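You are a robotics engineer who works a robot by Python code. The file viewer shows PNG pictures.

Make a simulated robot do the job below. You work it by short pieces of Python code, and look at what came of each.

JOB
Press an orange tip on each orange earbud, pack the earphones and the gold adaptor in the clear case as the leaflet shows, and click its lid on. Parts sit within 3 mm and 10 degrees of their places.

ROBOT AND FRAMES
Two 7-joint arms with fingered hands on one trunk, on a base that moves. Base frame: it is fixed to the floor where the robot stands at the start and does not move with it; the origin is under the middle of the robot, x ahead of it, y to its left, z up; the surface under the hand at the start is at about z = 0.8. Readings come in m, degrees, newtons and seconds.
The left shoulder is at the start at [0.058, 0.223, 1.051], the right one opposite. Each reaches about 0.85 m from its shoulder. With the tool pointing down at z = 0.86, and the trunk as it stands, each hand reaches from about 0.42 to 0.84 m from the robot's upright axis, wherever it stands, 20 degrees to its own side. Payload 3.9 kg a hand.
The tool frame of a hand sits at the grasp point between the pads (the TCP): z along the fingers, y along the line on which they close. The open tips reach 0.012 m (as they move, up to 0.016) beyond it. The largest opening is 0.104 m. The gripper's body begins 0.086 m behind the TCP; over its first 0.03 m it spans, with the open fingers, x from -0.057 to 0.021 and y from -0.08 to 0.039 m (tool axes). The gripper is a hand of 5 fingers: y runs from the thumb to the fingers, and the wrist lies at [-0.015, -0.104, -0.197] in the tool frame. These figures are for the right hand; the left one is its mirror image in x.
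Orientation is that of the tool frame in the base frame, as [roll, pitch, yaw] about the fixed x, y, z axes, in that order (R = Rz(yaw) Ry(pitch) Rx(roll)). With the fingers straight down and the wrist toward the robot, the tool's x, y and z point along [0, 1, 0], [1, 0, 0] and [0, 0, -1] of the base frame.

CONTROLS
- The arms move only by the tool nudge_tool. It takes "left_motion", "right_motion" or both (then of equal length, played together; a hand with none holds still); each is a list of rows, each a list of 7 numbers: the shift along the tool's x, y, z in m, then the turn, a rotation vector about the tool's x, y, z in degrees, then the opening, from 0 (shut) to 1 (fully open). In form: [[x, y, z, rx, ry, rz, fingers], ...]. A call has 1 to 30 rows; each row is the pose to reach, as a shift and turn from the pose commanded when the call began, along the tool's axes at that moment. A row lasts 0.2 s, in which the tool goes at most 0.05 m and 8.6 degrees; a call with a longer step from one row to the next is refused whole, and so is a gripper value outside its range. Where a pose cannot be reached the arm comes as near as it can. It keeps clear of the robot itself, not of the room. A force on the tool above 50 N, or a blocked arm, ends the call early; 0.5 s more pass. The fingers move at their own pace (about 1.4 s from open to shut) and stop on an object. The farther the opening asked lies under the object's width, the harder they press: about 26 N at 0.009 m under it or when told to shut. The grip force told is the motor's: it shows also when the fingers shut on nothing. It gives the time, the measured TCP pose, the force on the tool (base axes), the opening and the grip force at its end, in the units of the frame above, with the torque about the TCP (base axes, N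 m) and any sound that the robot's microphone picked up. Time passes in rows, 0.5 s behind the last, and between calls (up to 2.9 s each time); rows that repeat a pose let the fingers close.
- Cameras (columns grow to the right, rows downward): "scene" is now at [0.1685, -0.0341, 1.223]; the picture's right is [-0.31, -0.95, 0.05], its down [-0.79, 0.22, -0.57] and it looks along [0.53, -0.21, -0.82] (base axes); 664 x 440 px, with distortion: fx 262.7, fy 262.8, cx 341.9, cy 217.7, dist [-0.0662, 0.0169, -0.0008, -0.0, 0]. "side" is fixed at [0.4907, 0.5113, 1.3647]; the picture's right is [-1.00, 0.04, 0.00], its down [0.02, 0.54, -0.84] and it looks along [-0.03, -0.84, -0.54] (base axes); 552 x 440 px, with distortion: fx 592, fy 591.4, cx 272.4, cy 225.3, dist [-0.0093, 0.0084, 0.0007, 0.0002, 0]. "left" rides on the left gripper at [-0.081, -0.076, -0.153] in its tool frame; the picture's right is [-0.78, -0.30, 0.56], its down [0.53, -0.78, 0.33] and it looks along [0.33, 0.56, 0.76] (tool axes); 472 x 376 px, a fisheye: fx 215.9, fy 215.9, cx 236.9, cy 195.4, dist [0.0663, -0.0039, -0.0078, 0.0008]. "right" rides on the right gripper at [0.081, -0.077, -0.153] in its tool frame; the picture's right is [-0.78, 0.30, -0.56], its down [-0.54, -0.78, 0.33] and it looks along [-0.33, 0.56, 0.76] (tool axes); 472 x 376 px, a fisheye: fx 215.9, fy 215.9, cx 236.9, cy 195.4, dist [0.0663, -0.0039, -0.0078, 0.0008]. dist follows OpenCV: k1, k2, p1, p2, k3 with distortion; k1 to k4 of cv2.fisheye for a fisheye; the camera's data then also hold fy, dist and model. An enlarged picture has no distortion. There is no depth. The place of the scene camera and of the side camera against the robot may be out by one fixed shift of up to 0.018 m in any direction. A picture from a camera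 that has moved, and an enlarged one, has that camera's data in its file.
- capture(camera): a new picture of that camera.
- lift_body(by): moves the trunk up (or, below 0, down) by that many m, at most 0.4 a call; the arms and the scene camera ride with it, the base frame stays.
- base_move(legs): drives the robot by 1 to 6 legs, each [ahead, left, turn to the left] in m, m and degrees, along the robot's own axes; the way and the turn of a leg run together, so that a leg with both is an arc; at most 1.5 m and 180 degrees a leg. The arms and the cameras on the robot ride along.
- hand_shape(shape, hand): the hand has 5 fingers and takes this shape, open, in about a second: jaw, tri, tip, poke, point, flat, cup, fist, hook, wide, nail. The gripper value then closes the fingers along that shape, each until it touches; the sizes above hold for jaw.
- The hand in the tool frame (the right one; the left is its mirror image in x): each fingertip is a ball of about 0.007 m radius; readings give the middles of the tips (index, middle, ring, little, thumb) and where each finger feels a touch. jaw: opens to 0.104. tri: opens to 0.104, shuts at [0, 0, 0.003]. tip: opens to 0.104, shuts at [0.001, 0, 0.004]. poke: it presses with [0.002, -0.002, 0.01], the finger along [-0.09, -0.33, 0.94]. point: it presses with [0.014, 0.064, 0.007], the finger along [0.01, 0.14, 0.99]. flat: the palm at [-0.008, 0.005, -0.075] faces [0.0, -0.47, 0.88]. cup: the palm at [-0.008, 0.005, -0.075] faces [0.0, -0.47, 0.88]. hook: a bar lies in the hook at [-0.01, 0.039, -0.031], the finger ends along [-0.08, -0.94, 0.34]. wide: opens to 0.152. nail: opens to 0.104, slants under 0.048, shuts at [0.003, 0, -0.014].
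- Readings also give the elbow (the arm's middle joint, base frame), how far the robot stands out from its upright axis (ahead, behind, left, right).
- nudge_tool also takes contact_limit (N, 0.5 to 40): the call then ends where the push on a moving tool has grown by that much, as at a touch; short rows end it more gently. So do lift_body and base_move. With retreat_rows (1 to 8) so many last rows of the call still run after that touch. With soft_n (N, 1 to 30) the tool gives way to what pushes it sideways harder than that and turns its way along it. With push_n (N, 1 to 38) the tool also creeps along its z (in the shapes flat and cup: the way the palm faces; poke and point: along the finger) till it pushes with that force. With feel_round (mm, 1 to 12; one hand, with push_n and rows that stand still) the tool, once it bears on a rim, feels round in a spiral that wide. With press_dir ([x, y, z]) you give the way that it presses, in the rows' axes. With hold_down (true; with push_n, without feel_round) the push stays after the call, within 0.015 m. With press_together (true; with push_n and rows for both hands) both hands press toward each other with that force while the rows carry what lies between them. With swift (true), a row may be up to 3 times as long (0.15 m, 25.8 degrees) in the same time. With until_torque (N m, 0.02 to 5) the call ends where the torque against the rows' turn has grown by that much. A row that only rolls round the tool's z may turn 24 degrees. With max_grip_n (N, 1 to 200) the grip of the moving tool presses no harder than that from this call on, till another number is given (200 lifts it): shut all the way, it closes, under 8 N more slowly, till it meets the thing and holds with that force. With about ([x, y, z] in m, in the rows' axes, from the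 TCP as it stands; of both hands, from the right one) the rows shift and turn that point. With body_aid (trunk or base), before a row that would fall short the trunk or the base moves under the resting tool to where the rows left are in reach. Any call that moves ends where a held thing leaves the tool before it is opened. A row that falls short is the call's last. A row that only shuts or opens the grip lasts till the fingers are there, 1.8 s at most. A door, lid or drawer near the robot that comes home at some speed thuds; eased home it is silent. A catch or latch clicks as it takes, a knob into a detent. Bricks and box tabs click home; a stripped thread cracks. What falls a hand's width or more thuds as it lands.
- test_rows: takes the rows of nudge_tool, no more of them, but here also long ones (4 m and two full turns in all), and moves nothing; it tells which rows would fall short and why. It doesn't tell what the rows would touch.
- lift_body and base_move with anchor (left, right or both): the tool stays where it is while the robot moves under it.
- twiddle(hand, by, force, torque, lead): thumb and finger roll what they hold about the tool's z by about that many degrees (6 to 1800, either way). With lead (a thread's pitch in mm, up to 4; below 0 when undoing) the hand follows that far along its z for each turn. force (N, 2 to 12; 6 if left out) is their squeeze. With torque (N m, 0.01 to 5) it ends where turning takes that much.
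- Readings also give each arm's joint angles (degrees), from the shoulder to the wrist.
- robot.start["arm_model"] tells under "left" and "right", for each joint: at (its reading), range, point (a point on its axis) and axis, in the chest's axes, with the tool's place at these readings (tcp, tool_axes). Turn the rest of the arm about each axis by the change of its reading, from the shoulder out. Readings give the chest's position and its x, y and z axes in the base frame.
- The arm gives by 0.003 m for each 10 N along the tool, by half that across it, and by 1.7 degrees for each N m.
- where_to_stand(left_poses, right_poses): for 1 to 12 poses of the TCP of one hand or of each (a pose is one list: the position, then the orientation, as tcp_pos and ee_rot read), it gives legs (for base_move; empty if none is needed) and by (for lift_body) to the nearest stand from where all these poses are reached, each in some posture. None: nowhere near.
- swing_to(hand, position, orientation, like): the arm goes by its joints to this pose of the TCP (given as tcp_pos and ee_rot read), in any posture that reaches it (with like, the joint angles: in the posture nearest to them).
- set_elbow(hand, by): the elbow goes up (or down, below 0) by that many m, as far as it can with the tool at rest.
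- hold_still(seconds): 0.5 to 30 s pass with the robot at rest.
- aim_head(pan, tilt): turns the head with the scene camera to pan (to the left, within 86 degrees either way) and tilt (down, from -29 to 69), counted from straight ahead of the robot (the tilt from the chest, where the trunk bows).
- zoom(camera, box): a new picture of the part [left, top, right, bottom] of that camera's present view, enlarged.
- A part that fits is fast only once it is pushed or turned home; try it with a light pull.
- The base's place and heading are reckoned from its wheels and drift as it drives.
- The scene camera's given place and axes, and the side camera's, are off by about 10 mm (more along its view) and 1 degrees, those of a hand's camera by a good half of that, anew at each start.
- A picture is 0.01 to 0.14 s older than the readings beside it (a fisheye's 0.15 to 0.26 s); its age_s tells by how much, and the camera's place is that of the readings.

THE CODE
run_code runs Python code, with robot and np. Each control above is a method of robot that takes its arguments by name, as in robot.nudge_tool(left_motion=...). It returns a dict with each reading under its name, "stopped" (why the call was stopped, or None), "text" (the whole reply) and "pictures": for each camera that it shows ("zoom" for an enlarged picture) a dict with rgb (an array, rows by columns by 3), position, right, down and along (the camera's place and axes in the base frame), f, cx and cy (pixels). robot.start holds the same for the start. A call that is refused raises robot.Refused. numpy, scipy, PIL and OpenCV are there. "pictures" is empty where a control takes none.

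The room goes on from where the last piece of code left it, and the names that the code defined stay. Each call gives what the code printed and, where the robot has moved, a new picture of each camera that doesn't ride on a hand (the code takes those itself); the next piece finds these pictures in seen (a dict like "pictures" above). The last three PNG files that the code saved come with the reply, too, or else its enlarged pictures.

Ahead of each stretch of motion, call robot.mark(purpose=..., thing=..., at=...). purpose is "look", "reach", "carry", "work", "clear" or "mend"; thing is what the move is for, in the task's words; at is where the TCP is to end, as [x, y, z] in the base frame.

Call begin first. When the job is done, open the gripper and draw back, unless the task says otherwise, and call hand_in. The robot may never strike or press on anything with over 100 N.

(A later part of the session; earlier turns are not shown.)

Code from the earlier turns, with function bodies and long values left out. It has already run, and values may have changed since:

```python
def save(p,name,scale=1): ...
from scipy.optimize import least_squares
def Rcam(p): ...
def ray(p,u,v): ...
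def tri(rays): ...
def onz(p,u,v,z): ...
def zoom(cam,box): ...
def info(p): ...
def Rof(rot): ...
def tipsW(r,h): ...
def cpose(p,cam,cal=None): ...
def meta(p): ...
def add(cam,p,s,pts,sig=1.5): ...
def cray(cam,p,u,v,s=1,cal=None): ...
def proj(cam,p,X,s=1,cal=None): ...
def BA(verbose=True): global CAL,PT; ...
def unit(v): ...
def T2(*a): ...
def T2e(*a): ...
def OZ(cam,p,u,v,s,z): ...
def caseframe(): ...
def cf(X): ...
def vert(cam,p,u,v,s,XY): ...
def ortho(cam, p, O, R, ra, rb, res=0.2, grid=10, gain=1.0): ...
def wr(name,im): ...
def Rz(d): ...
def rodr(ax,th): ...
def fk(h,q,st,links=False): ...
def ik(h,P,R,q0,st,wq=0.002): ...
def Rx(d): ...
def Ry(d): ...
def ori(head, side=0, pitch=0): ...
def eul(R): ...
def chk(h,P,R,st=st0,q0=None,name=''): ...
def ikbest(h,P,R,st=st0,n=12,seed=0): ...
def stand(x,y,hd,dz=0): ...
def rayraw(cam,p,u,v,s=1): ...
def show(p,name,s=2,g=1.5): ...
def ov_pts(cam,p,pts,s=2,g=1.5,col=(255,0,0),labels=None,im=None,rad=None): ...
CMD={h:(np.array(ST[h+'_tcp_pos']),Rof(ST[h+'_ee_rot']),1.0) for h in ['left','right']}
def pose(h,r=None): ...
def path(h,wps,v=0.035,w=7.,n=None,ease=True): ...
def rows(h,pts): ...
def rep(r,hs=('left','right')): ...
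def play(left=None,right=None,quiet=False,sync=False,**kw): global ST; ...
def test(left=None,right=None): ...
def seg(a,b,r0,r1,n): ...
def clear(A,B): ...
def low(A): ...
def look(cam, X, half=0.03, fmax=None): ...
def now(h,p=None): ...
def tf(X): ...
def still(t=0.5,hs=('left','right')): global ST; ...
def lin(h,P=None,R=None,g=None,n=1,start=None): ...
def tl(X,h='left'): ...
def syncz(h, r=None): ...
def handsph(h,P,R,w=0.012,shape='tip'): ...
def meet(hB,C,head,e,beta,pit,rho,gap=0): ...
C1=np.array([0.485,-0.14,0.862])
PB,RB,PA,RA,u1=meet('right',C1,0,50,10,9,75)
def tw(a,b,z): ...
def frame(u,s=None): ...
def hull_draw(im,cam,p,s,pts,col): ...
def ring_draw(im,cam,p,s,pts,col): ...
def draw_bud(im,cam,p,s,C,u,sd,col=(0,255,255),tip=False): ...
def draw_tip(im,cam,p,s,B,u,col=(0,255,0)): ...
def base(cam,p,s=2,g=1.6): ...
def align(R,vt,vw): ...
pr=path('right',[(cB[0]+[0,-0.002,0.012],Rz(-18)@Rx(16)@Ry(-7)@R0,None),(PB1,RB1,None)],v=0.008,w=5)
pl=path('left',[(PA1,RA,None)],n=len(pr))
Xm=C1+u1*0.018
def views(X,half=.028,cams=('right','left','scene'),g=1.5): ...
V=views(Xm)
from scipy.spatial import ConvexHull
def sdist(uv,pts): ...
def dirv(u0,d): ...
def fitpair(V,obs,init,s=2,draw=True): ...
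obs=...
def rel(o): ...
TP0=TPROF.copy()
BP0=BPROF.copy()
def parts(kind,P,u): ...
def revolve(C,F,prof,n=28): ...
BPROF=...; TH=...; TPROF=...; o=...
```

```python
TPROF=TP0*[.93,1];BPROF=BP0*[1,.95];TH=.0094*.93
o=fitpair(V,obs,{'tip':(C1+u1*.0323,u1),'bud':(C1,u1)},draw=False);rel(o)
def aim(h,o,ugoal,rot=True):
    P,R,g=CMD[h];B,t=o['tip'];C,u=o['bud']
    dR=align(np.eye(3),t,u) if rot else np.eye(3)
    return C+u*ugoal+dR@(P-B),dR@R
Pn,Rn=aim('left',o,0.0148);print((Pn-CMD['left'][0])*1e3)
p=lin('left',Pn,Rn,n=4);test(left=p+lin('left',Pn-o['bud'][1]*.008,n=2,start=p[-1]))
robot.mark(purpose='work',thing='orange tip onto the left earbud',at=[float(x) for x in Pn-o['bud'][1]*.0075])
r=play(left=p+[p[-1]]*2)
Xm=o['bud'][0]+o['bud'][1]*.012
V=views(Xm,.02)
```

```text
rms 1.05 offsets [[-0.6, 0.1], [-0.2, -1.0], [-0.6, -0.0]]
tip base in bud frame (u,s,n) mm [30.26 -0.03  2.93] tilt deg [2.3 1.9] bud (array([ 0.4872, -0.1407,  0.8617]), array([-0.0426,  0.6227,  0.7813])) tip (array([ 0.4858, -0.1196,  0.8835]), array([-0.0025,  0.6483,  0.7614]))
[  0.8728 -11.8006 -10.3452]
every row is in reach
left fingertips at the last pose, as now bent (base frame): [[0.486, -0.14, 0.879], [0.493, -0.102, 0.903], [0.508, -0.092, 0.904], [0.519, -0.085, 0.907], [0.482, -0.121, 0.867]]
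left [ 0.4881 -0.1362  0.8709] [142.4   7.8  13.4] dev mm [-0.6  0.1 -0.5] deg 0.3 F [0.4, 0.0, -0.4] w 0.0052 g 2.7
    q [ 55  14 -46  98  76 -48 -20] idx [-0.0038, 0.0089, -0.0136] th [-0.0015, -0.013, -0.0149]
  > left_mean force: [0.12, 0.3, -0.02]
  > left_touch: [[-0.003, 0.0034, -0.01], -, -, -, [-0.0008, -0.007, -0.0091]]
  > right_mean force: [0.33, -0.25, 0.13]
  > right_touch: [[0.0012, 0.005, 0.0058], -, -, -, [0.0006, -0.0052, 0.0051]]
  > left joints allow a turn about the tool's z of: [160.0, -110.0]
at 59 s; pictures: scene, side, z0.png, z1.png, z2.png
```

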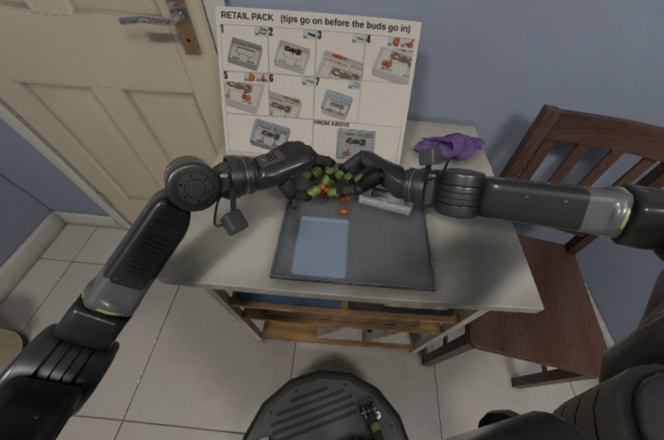

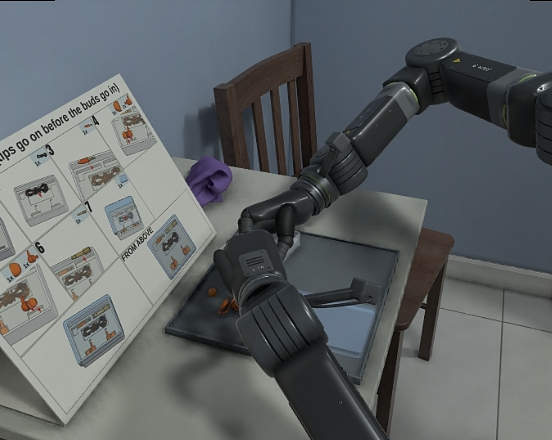

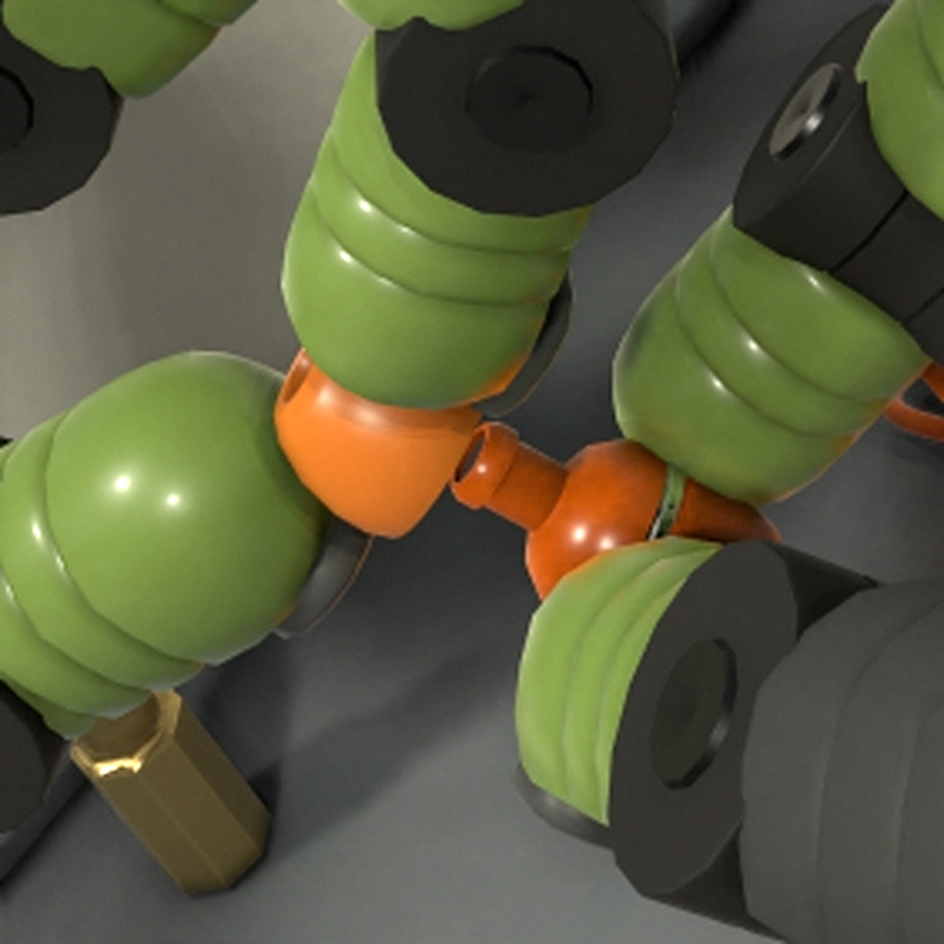

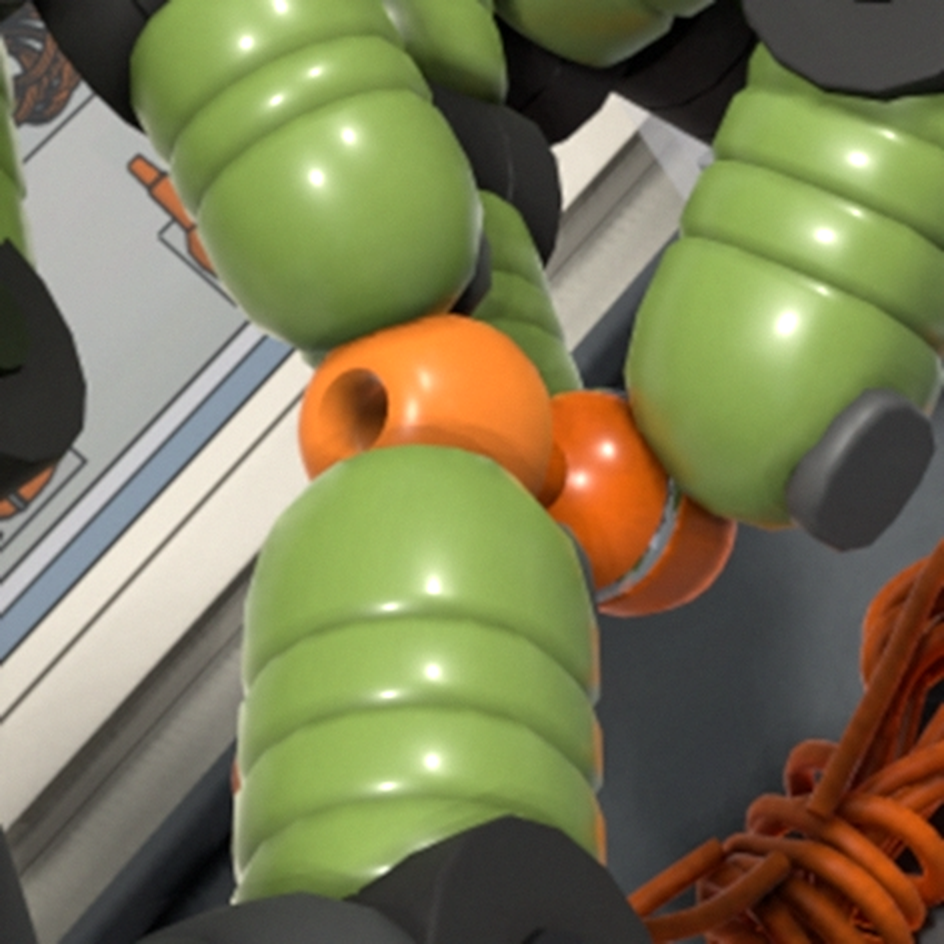

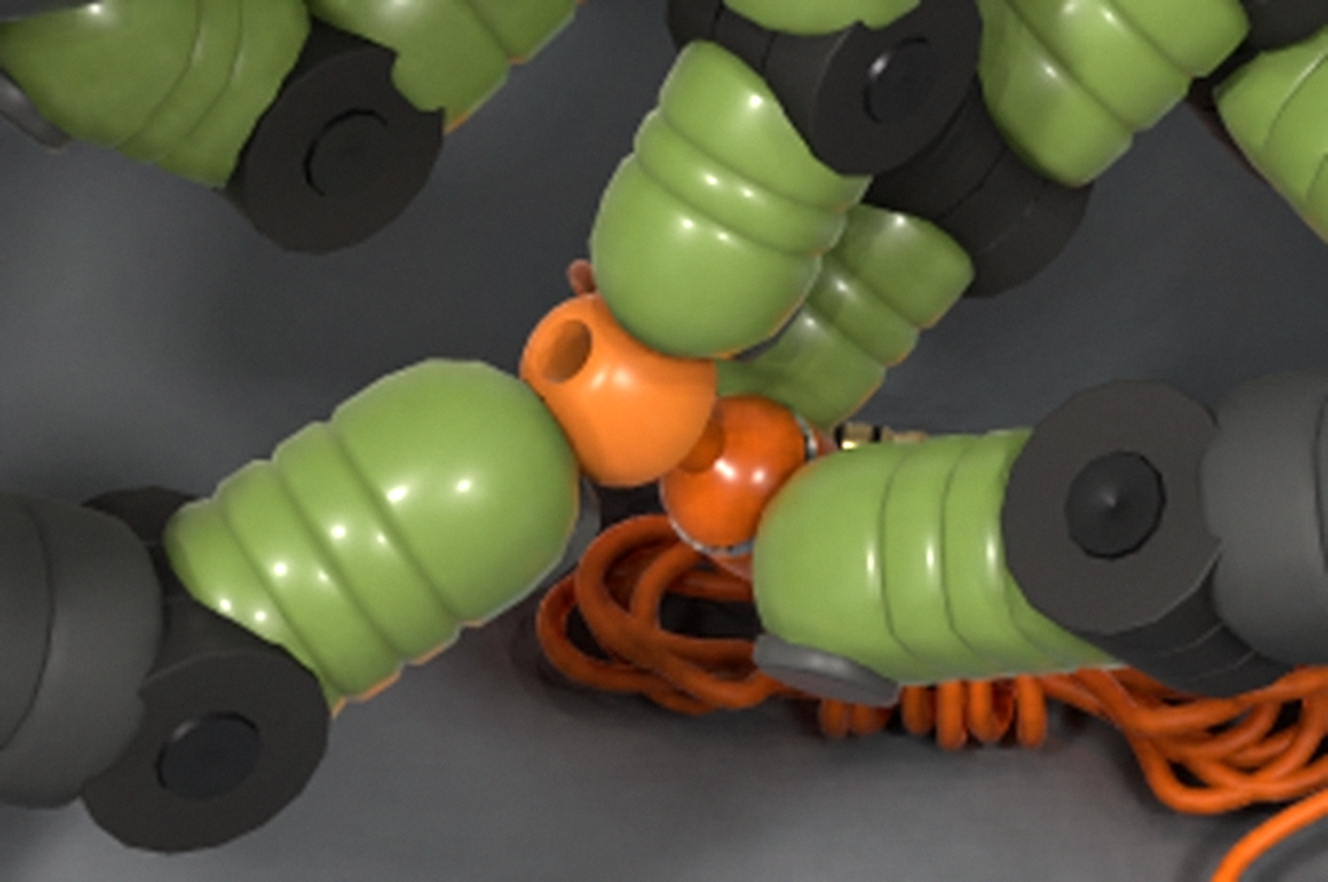

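```python
obs={('tip','right'):{'sil':[(276,412),(283,448),(305,485),(340,517),(385,537),(302,352),(425,513),(452,470),(478,420)]},
('tip','left'):{'hole':(354,409),'sil':[(300,425),(308,385),(332,352),(450,314),(495,329),(530,362),(552,410),(550,460),(308,475)]},
('tip','scene'):{'hole':(565,351),'sil':[(521,365),(530,330),(555,305),(590,294),(716,380),(710,420),(688,455),(660,477),(625,486),(590,474)]},
('bud','right'):{'end':(470,458),'lip':[(497,423),(476,508),(452,485)],'noz':[(540,453),(510,520)],'body':[(622,439),(585,448),(526,555),(535,592),(778,538)]},
('bud','left'):{'body':[(595,391),(560,394),(635,615),(680,605),(715,575),(733,535)],'ring':[(610,593),(640,573),(662,540),(672,505)]},
('bud','scene'):{'body':[(661,490),(672,520),(750,396),(785,405),(832,448)],'ring':[(700,546),(730,550),(812,450)]}}
o=fitpair(V,obs,{'tip':(o['bud'][0]+o['bud'][1]*.0148,o['bud'][1]),'bud':o['bud']});rel(o)
```

```text
rms 1.25 offsets [[-1.4, 0.0], [0.7, -1.0], [-0.3, -0.4]]
tip base in bud frame (u,s,n) mm [14.37 -0.37 -0.4 ] tilt deg [-2.5  1.5] bud (array([ 0.4884, -0.1409,  0.8605]), array([-0.0265,  0.6059,  0.7951])) tip (array([ 0.4876, -0.1325,  0.8721]), array([-0.0706,  0.6254,  0.7771]))
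at 59 s; pictures: z0.png, z1.png, z2.png
```

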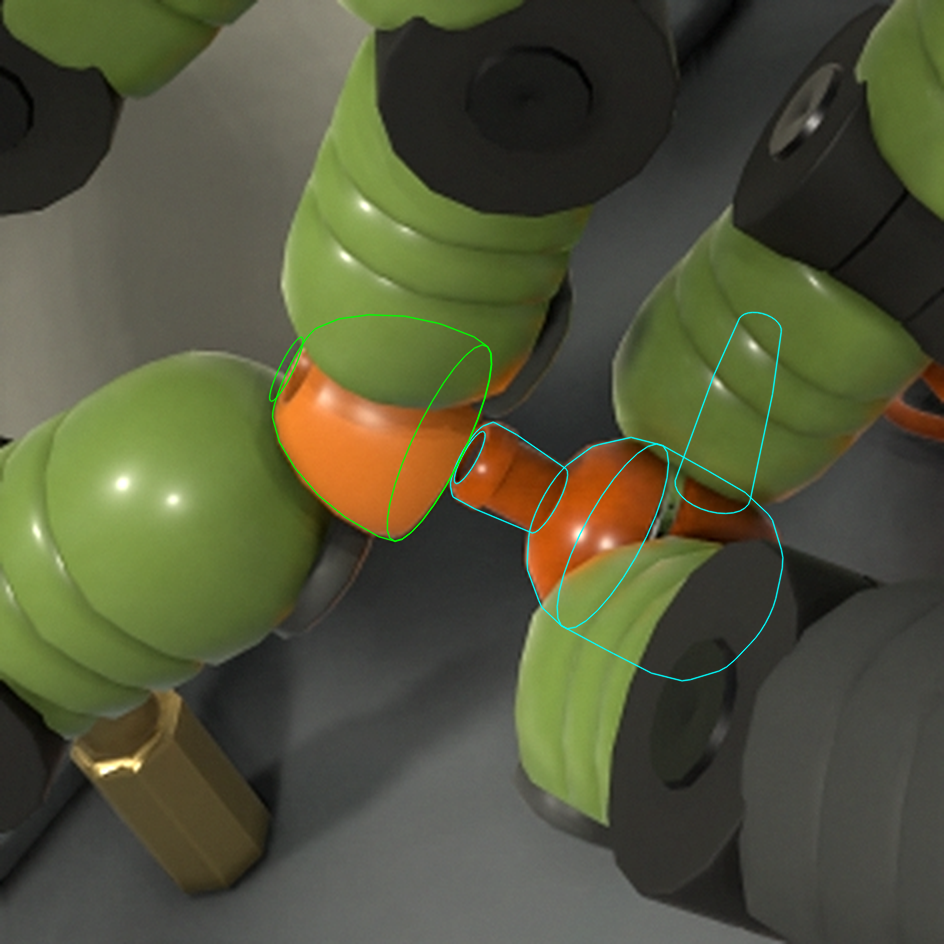

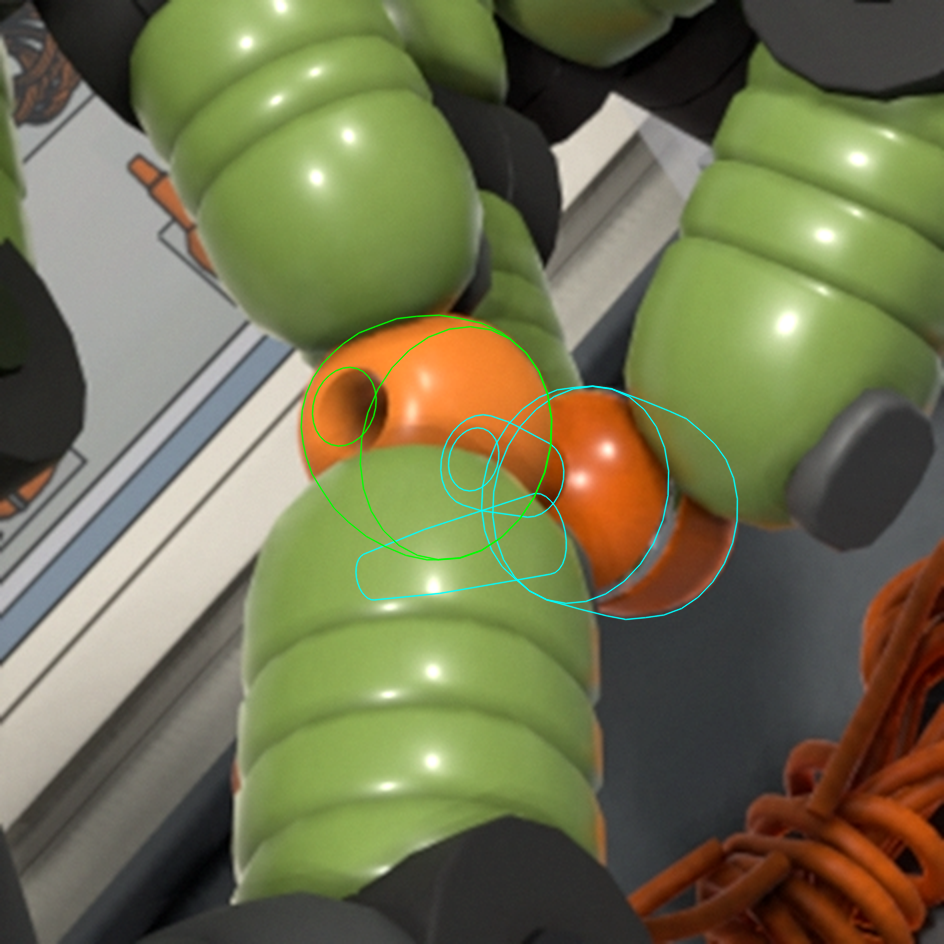

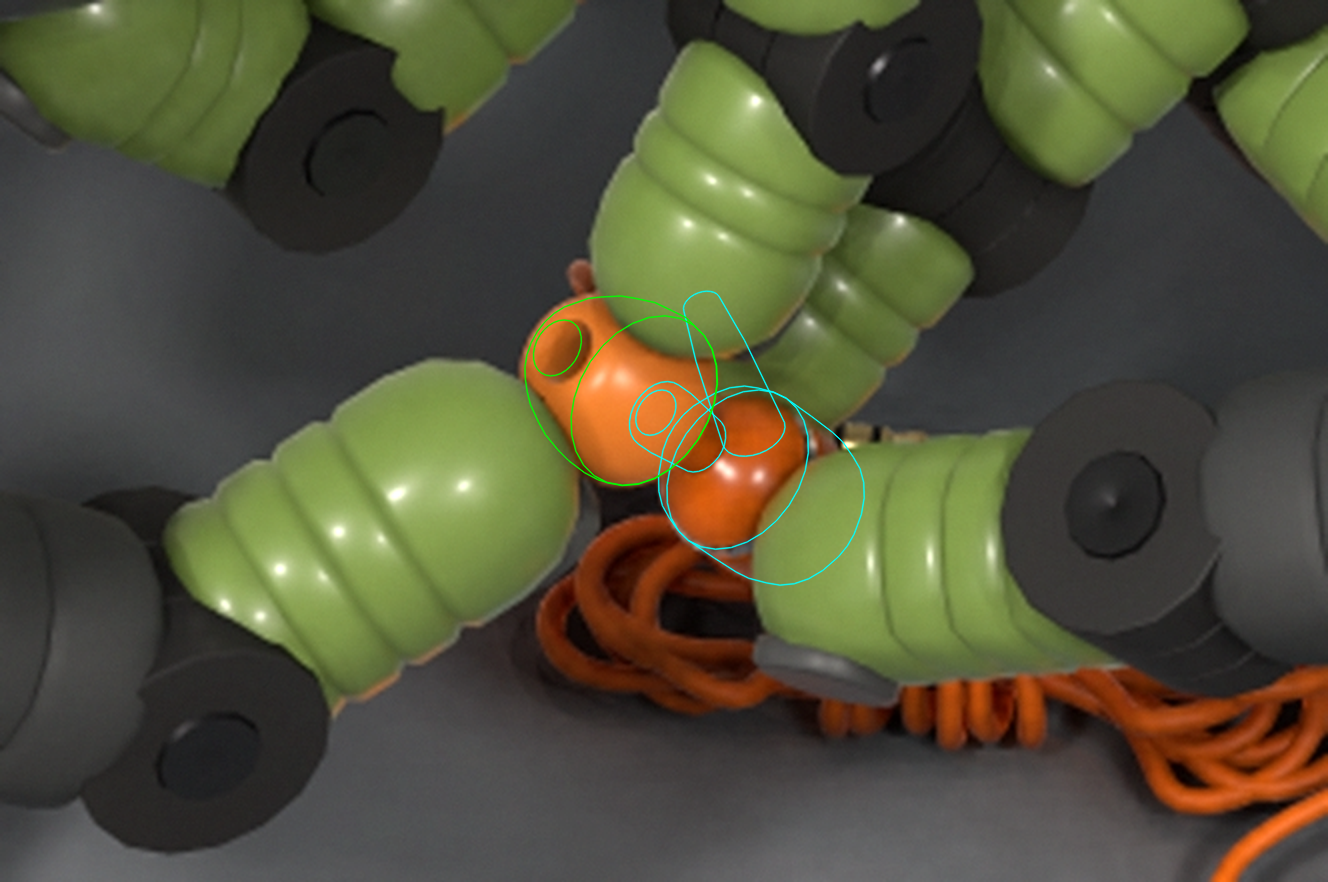

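```python
ub=o['bud'][1];Pn,Rn=aim('left',o,0.0137,rot=False)
p=lin('left',Pn,n=1);p+=lin('left',Pn-ub*.0062,n=8,start=p[-1])
def online(h,P0,d,r=None):
    # commanded pose after a stop: on the row's line
    P,R,g=CMD[h];return P0+d*((pose(h,r)[0]-P0)@d)
Pm0=pose('left')[0]
r=play(left=p,contact_limit=3);rep(r,['right'])
print('moved along',(pose('left')[0]-Pm0)@ub*1e3)
V=views(Xm,.02)
```

```text
left [ 0.4879 -0.1392  0.8641] [142.3   7.7  13.4] dev mm [-1.3  0.9 -1.6] deg 0.3 F [0.2, 1.4, 2.0] w 0.0056 g 5.6
    q [ 55  13 -46  98  76 -48 -21] idx [-0.0038, 0.0082, -0.0143] th [-0.0029, -0.014, -0.0154]
  > left_touch: [[-0.0031, 0.0032, -0.0101], -, -, -, [-0.0022, -0.0075, -0.0115]]
  > right_touch: [[-0.0005, 0.0053, 0.0063], -, -, -, [0.0007, -0.005, 0.0054]]
  > left joints allow a turn about the tool's z of: [160.0, -100.0]
right [ 0.4857 -0.148   0.8662] [167.7 -59.9  96.9] dev mm [ 0.6 -1.1 -0.4] deg 0.1 F [-0.8, -1.6, -2.1] w 0.0028 g 6.7
    q [ 86  74 -96 124  20  -9 124] idx [0.0006, 0.0096, 0.0051] th [0.0004, -0.0099, 0.0032]
  > left_touch: [[-0.0031, 0.0032, -0.0101], -, -, -, [-0.0022, -0.0075, -0.0115]]
  > right_touch: [[-0.0005, 0.0053, 0.0063], -, -, -, [0.0007, -0.005, 0.0054]]
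  > left joints allow a turn about the tool's z of: [160.0, -100.0]
moved along -7.219182678388262
at 61 s; pictures: scene, side, z0.png, z1.png, z2.png
```

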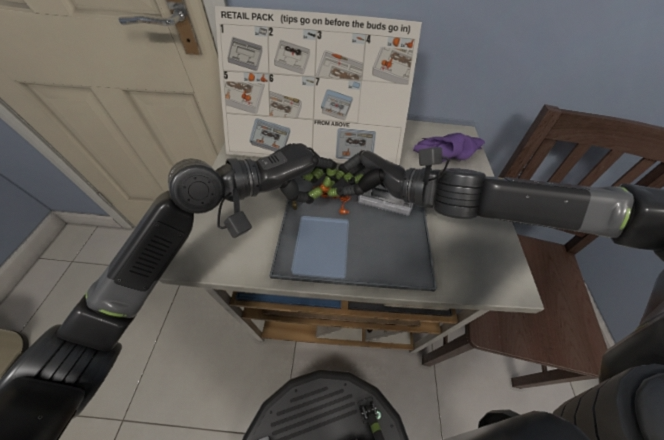

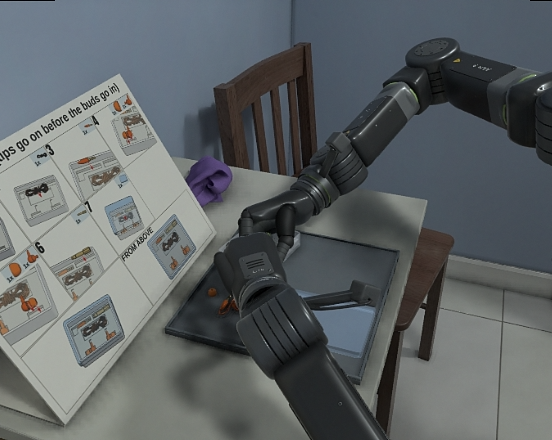

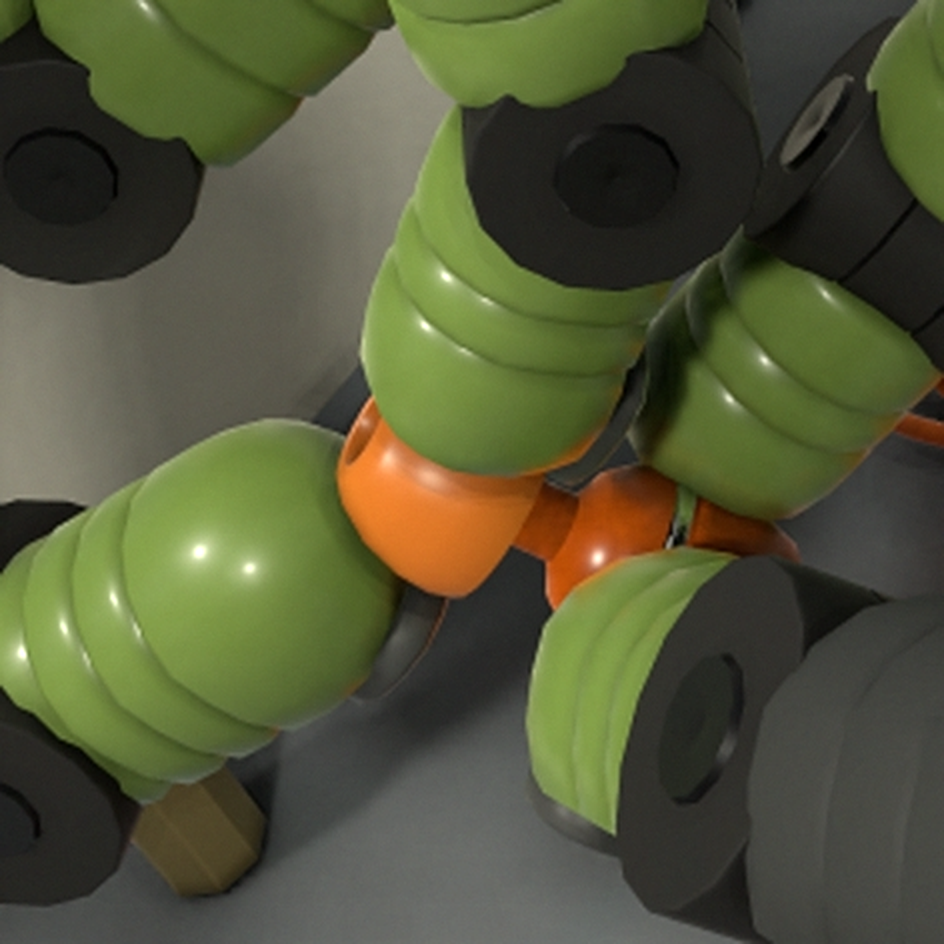

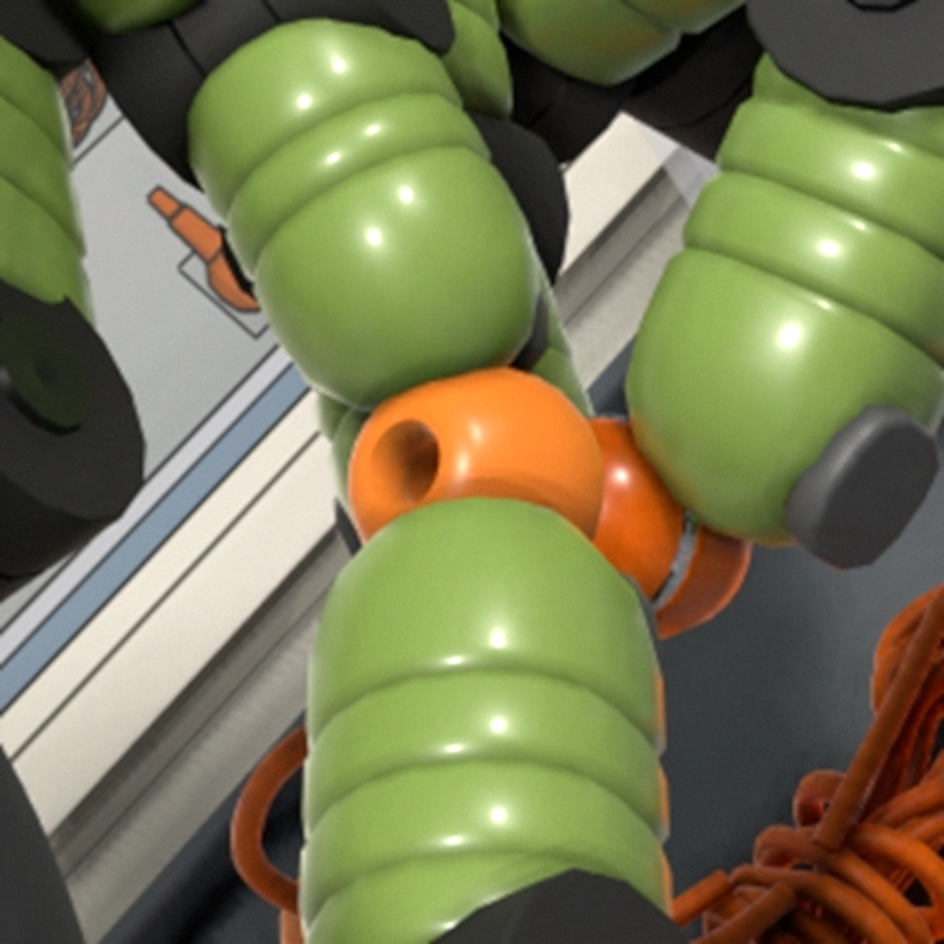

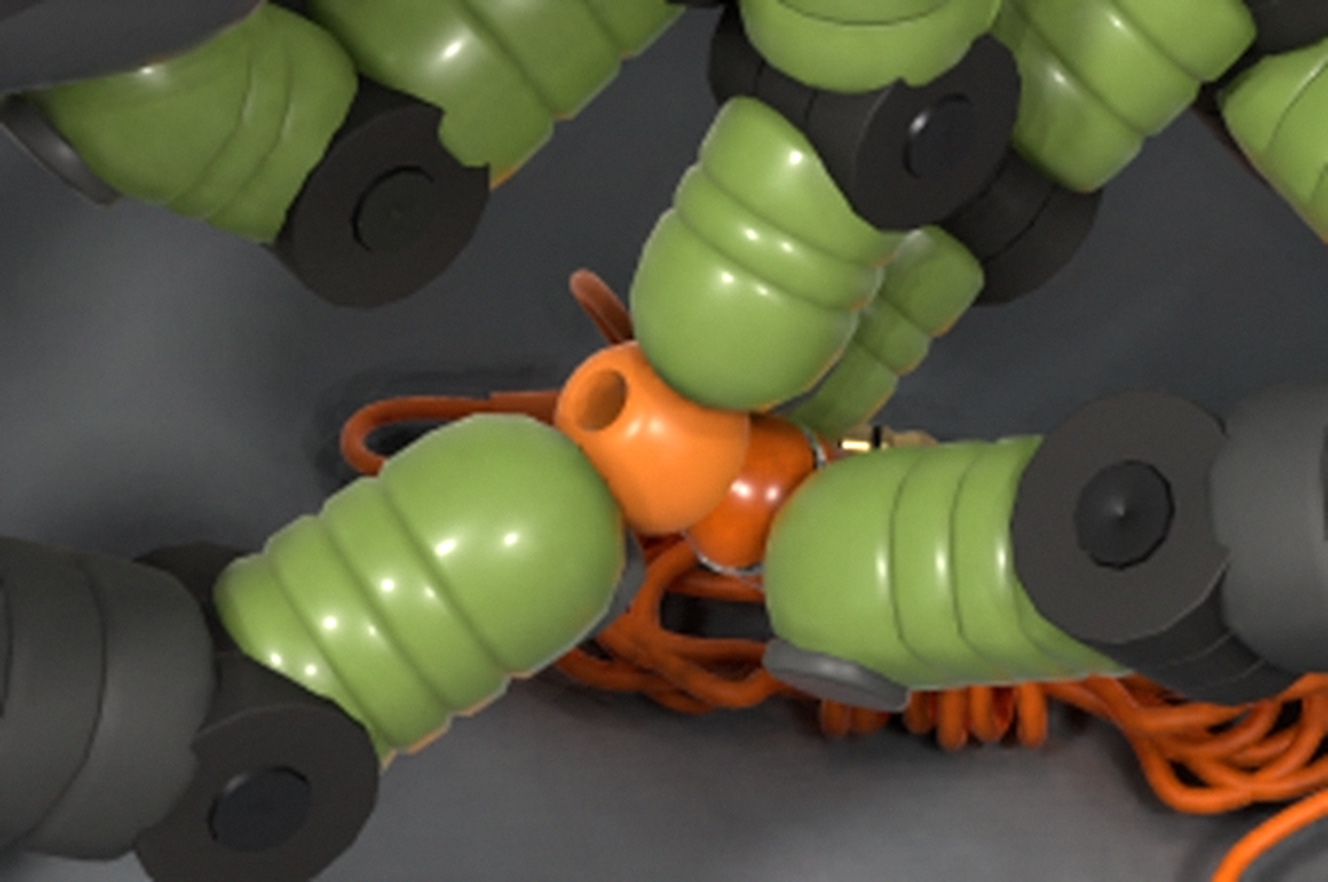

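```python
Pm0=pose('left')[0]
p=lin('left',CMD['left'][0]-ub*.004,n=6)
r=play(left=p+[p[-1]],max_grip_n=8);rep(r,['right'])
print('moved along',(pose('left')[0]-Pm0)@ub*1e3,'F',np.array(r['left_wrist_force'])@ub,np.array(r['right_wrist_force'])@ub)
V=views(Xm,.02)
```

```text
left [ 0.4868 -0.1405  0.8622] [142.2   7.7  13.4] dev mm [-2.5  2.  -0.3] deg 0.3 F [-0.3, 2.8, 2.9] w 0.0046 g 7.8
    q [ 55  13 -47  97  76 -48 -21] idx [-0.0049, 0.0082, -0.0127] th [-0.0029, -0.014, -0.0154]
  > left_touch: [[-0.0026, 0.0035, -0.0088], -, -, -, [-0.0018, -0.0083, -0.0105]]
  > right_touch: [[-0.0004, 0.005, 0.0063], -, -, -, [-0.0006, -0.0049, 0.0044]]
  > left joints allow a turn about the tool's z of: [160.0, -100.0]
right [ 0.4864 -0.1485  0.865 ] [167.8 -59.9  96.7] dev mm [ 1.3 -1.6 -1.6] deg 0.1 F [0.4, -3.1, -2.9] w 0.0029 g 7.0
    q [ 86  74 -96 124  20  -9 124] idx [0.0006, 0.0096, 0.0051] th [0.0004, -0.0099, 0.0032]
  > left_touch: [[-0.0026, 0.0035, -0.0088], -, -, -, [-0.0018, -0.0083, -0.0105]]
  > right_touch: [[-0.0004, 0.005, 0.0063], -, -, -, [-0.0006, -0.0049, 0.0044]]
  > left joints allow a turn about the tool's z of: [160.0, -100.0]
moved along -2.269216738752216 F 4.010228973157008 -4.194634196638054
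at 63 s; pictures: scene, side, z0.png, z1.png, z2.png
```

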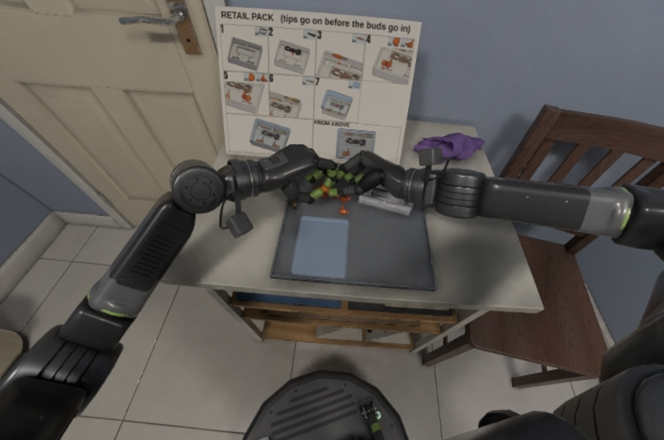

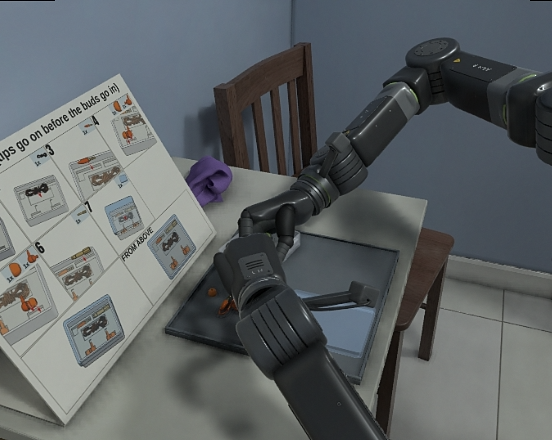

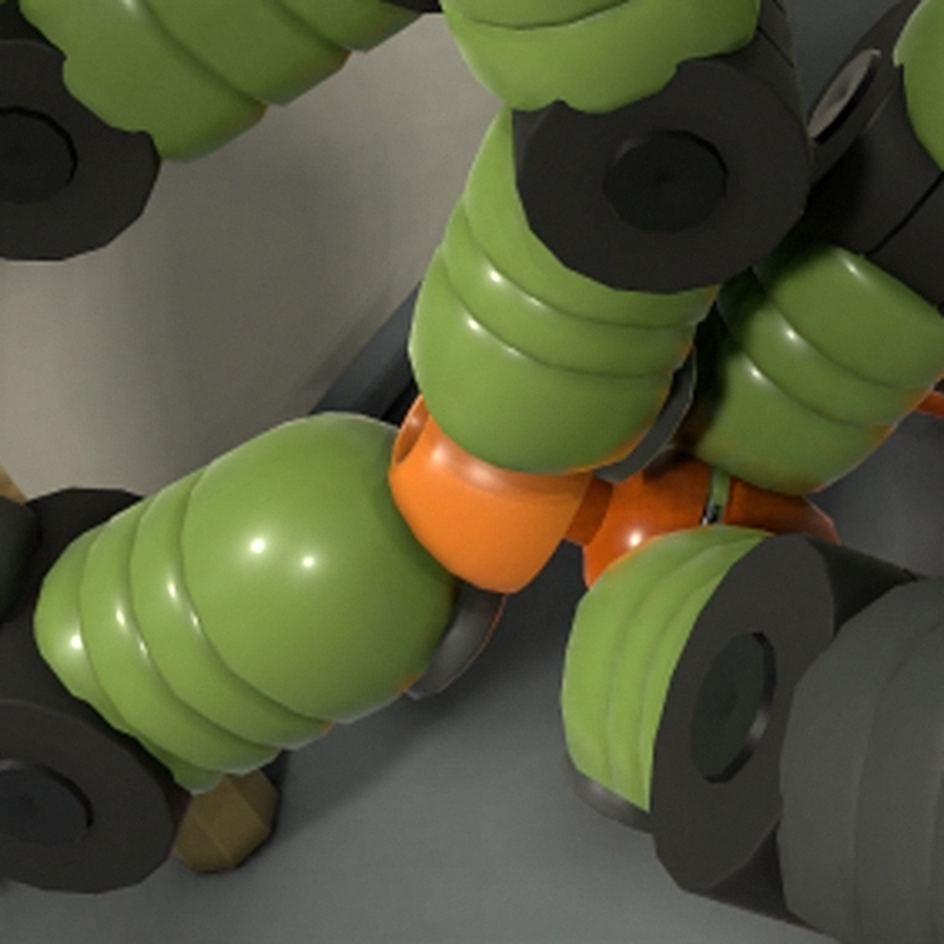

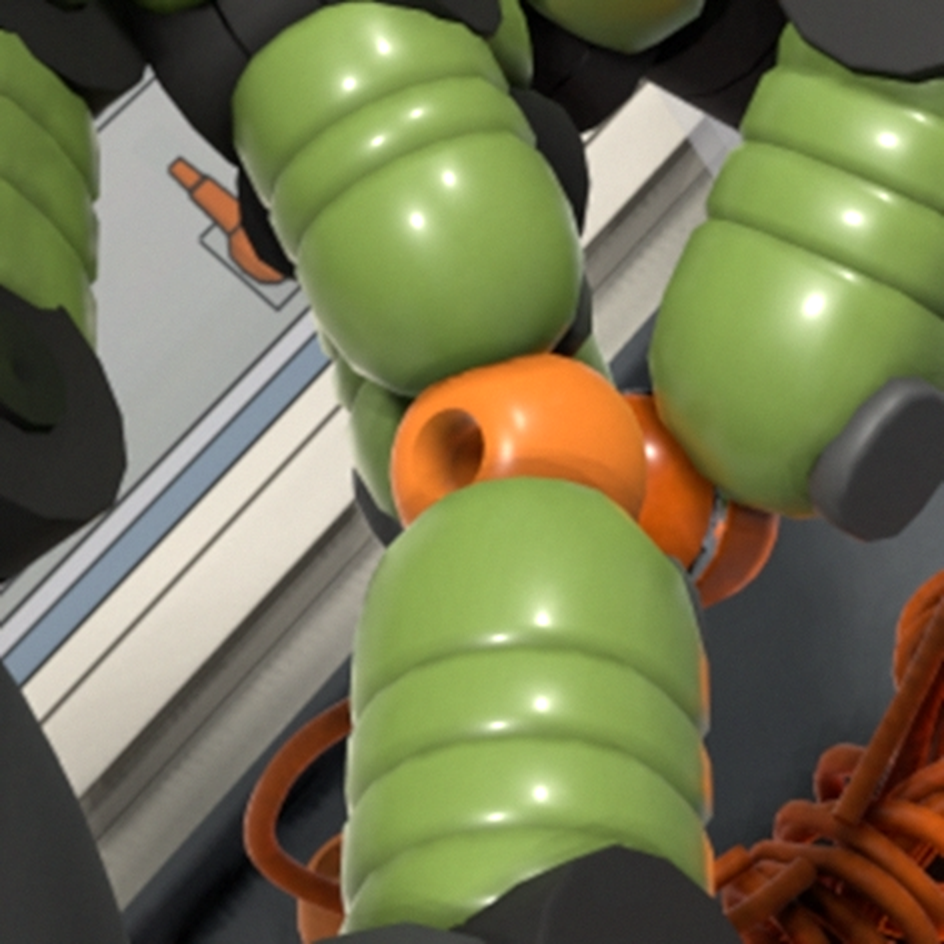

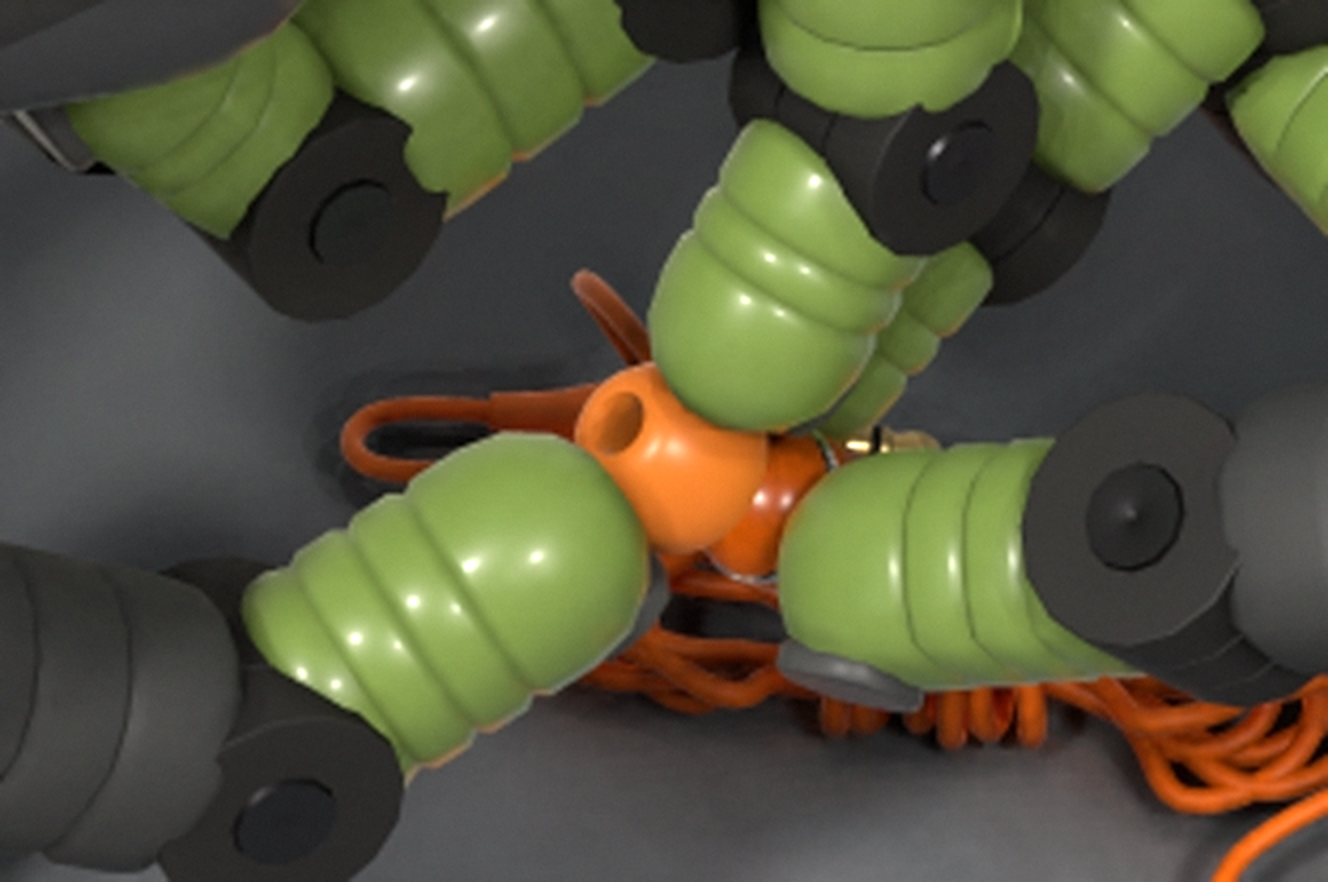

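```python
obs={('tip','right'):{'sil':[(389,470),(397,505),(420,542),(455,573),(505,592),(418,397),(535,572),(562,530),(588,480)]},
('tip','left'):{'hole':(449,449),'sil':[(391,465),(400,425),(425,391),(545,354),(590,369),(622,400),(644,450),(640,510),(402,522)]},
('tip','scene'):{'hole':(617,423),'sil':[(576,437),(585,400),(610,374),(645,363),(766,450),(760,490),(738,523),(712,543),(678,552),(655,545)]},
('bud','right'):{'noz':[(603,480),(572,541)],'body':[(680,450),(640,467),(583,552),(588,585),(836,540)]},
('bud','left'):{'body':[(640,393),(712,603),(745,587),(768,555),(778,522)],'ring':[(700,570),(713,535),(720,505)]},
('bud','scene'):{'body':[(708,553)],'ring':[(730,575),(760,580),(831,457),(820,438)]}}
o2=fitpair(V,obs,{'tip':(o['bud'][0]+o['bud'][1]*.008,o['bud'][1]),'bud':(o['bud'][0]-ub*.002,ub)});rel(o2)
```

```text
rms 0.95 offsets [[-0.1, -0.4], [0.9, -1.9], [0.7, -0.1]]
tip base in bud frame (u,s,n) mm [10.33 -0.47 -0.55] tilt deg [-4.3 -6.9] bud (array([ 0.4885, -0.1422,  0.8581]), array([-0.0274,  0.728 ,  0.685 ])) tip (array([ 0.4878, -0.135 ,  0.8656]), array([-0.1014,  0.6375,  0.7637]))
at 63 s; pictures: z0.png, z1.png, z2.png
```

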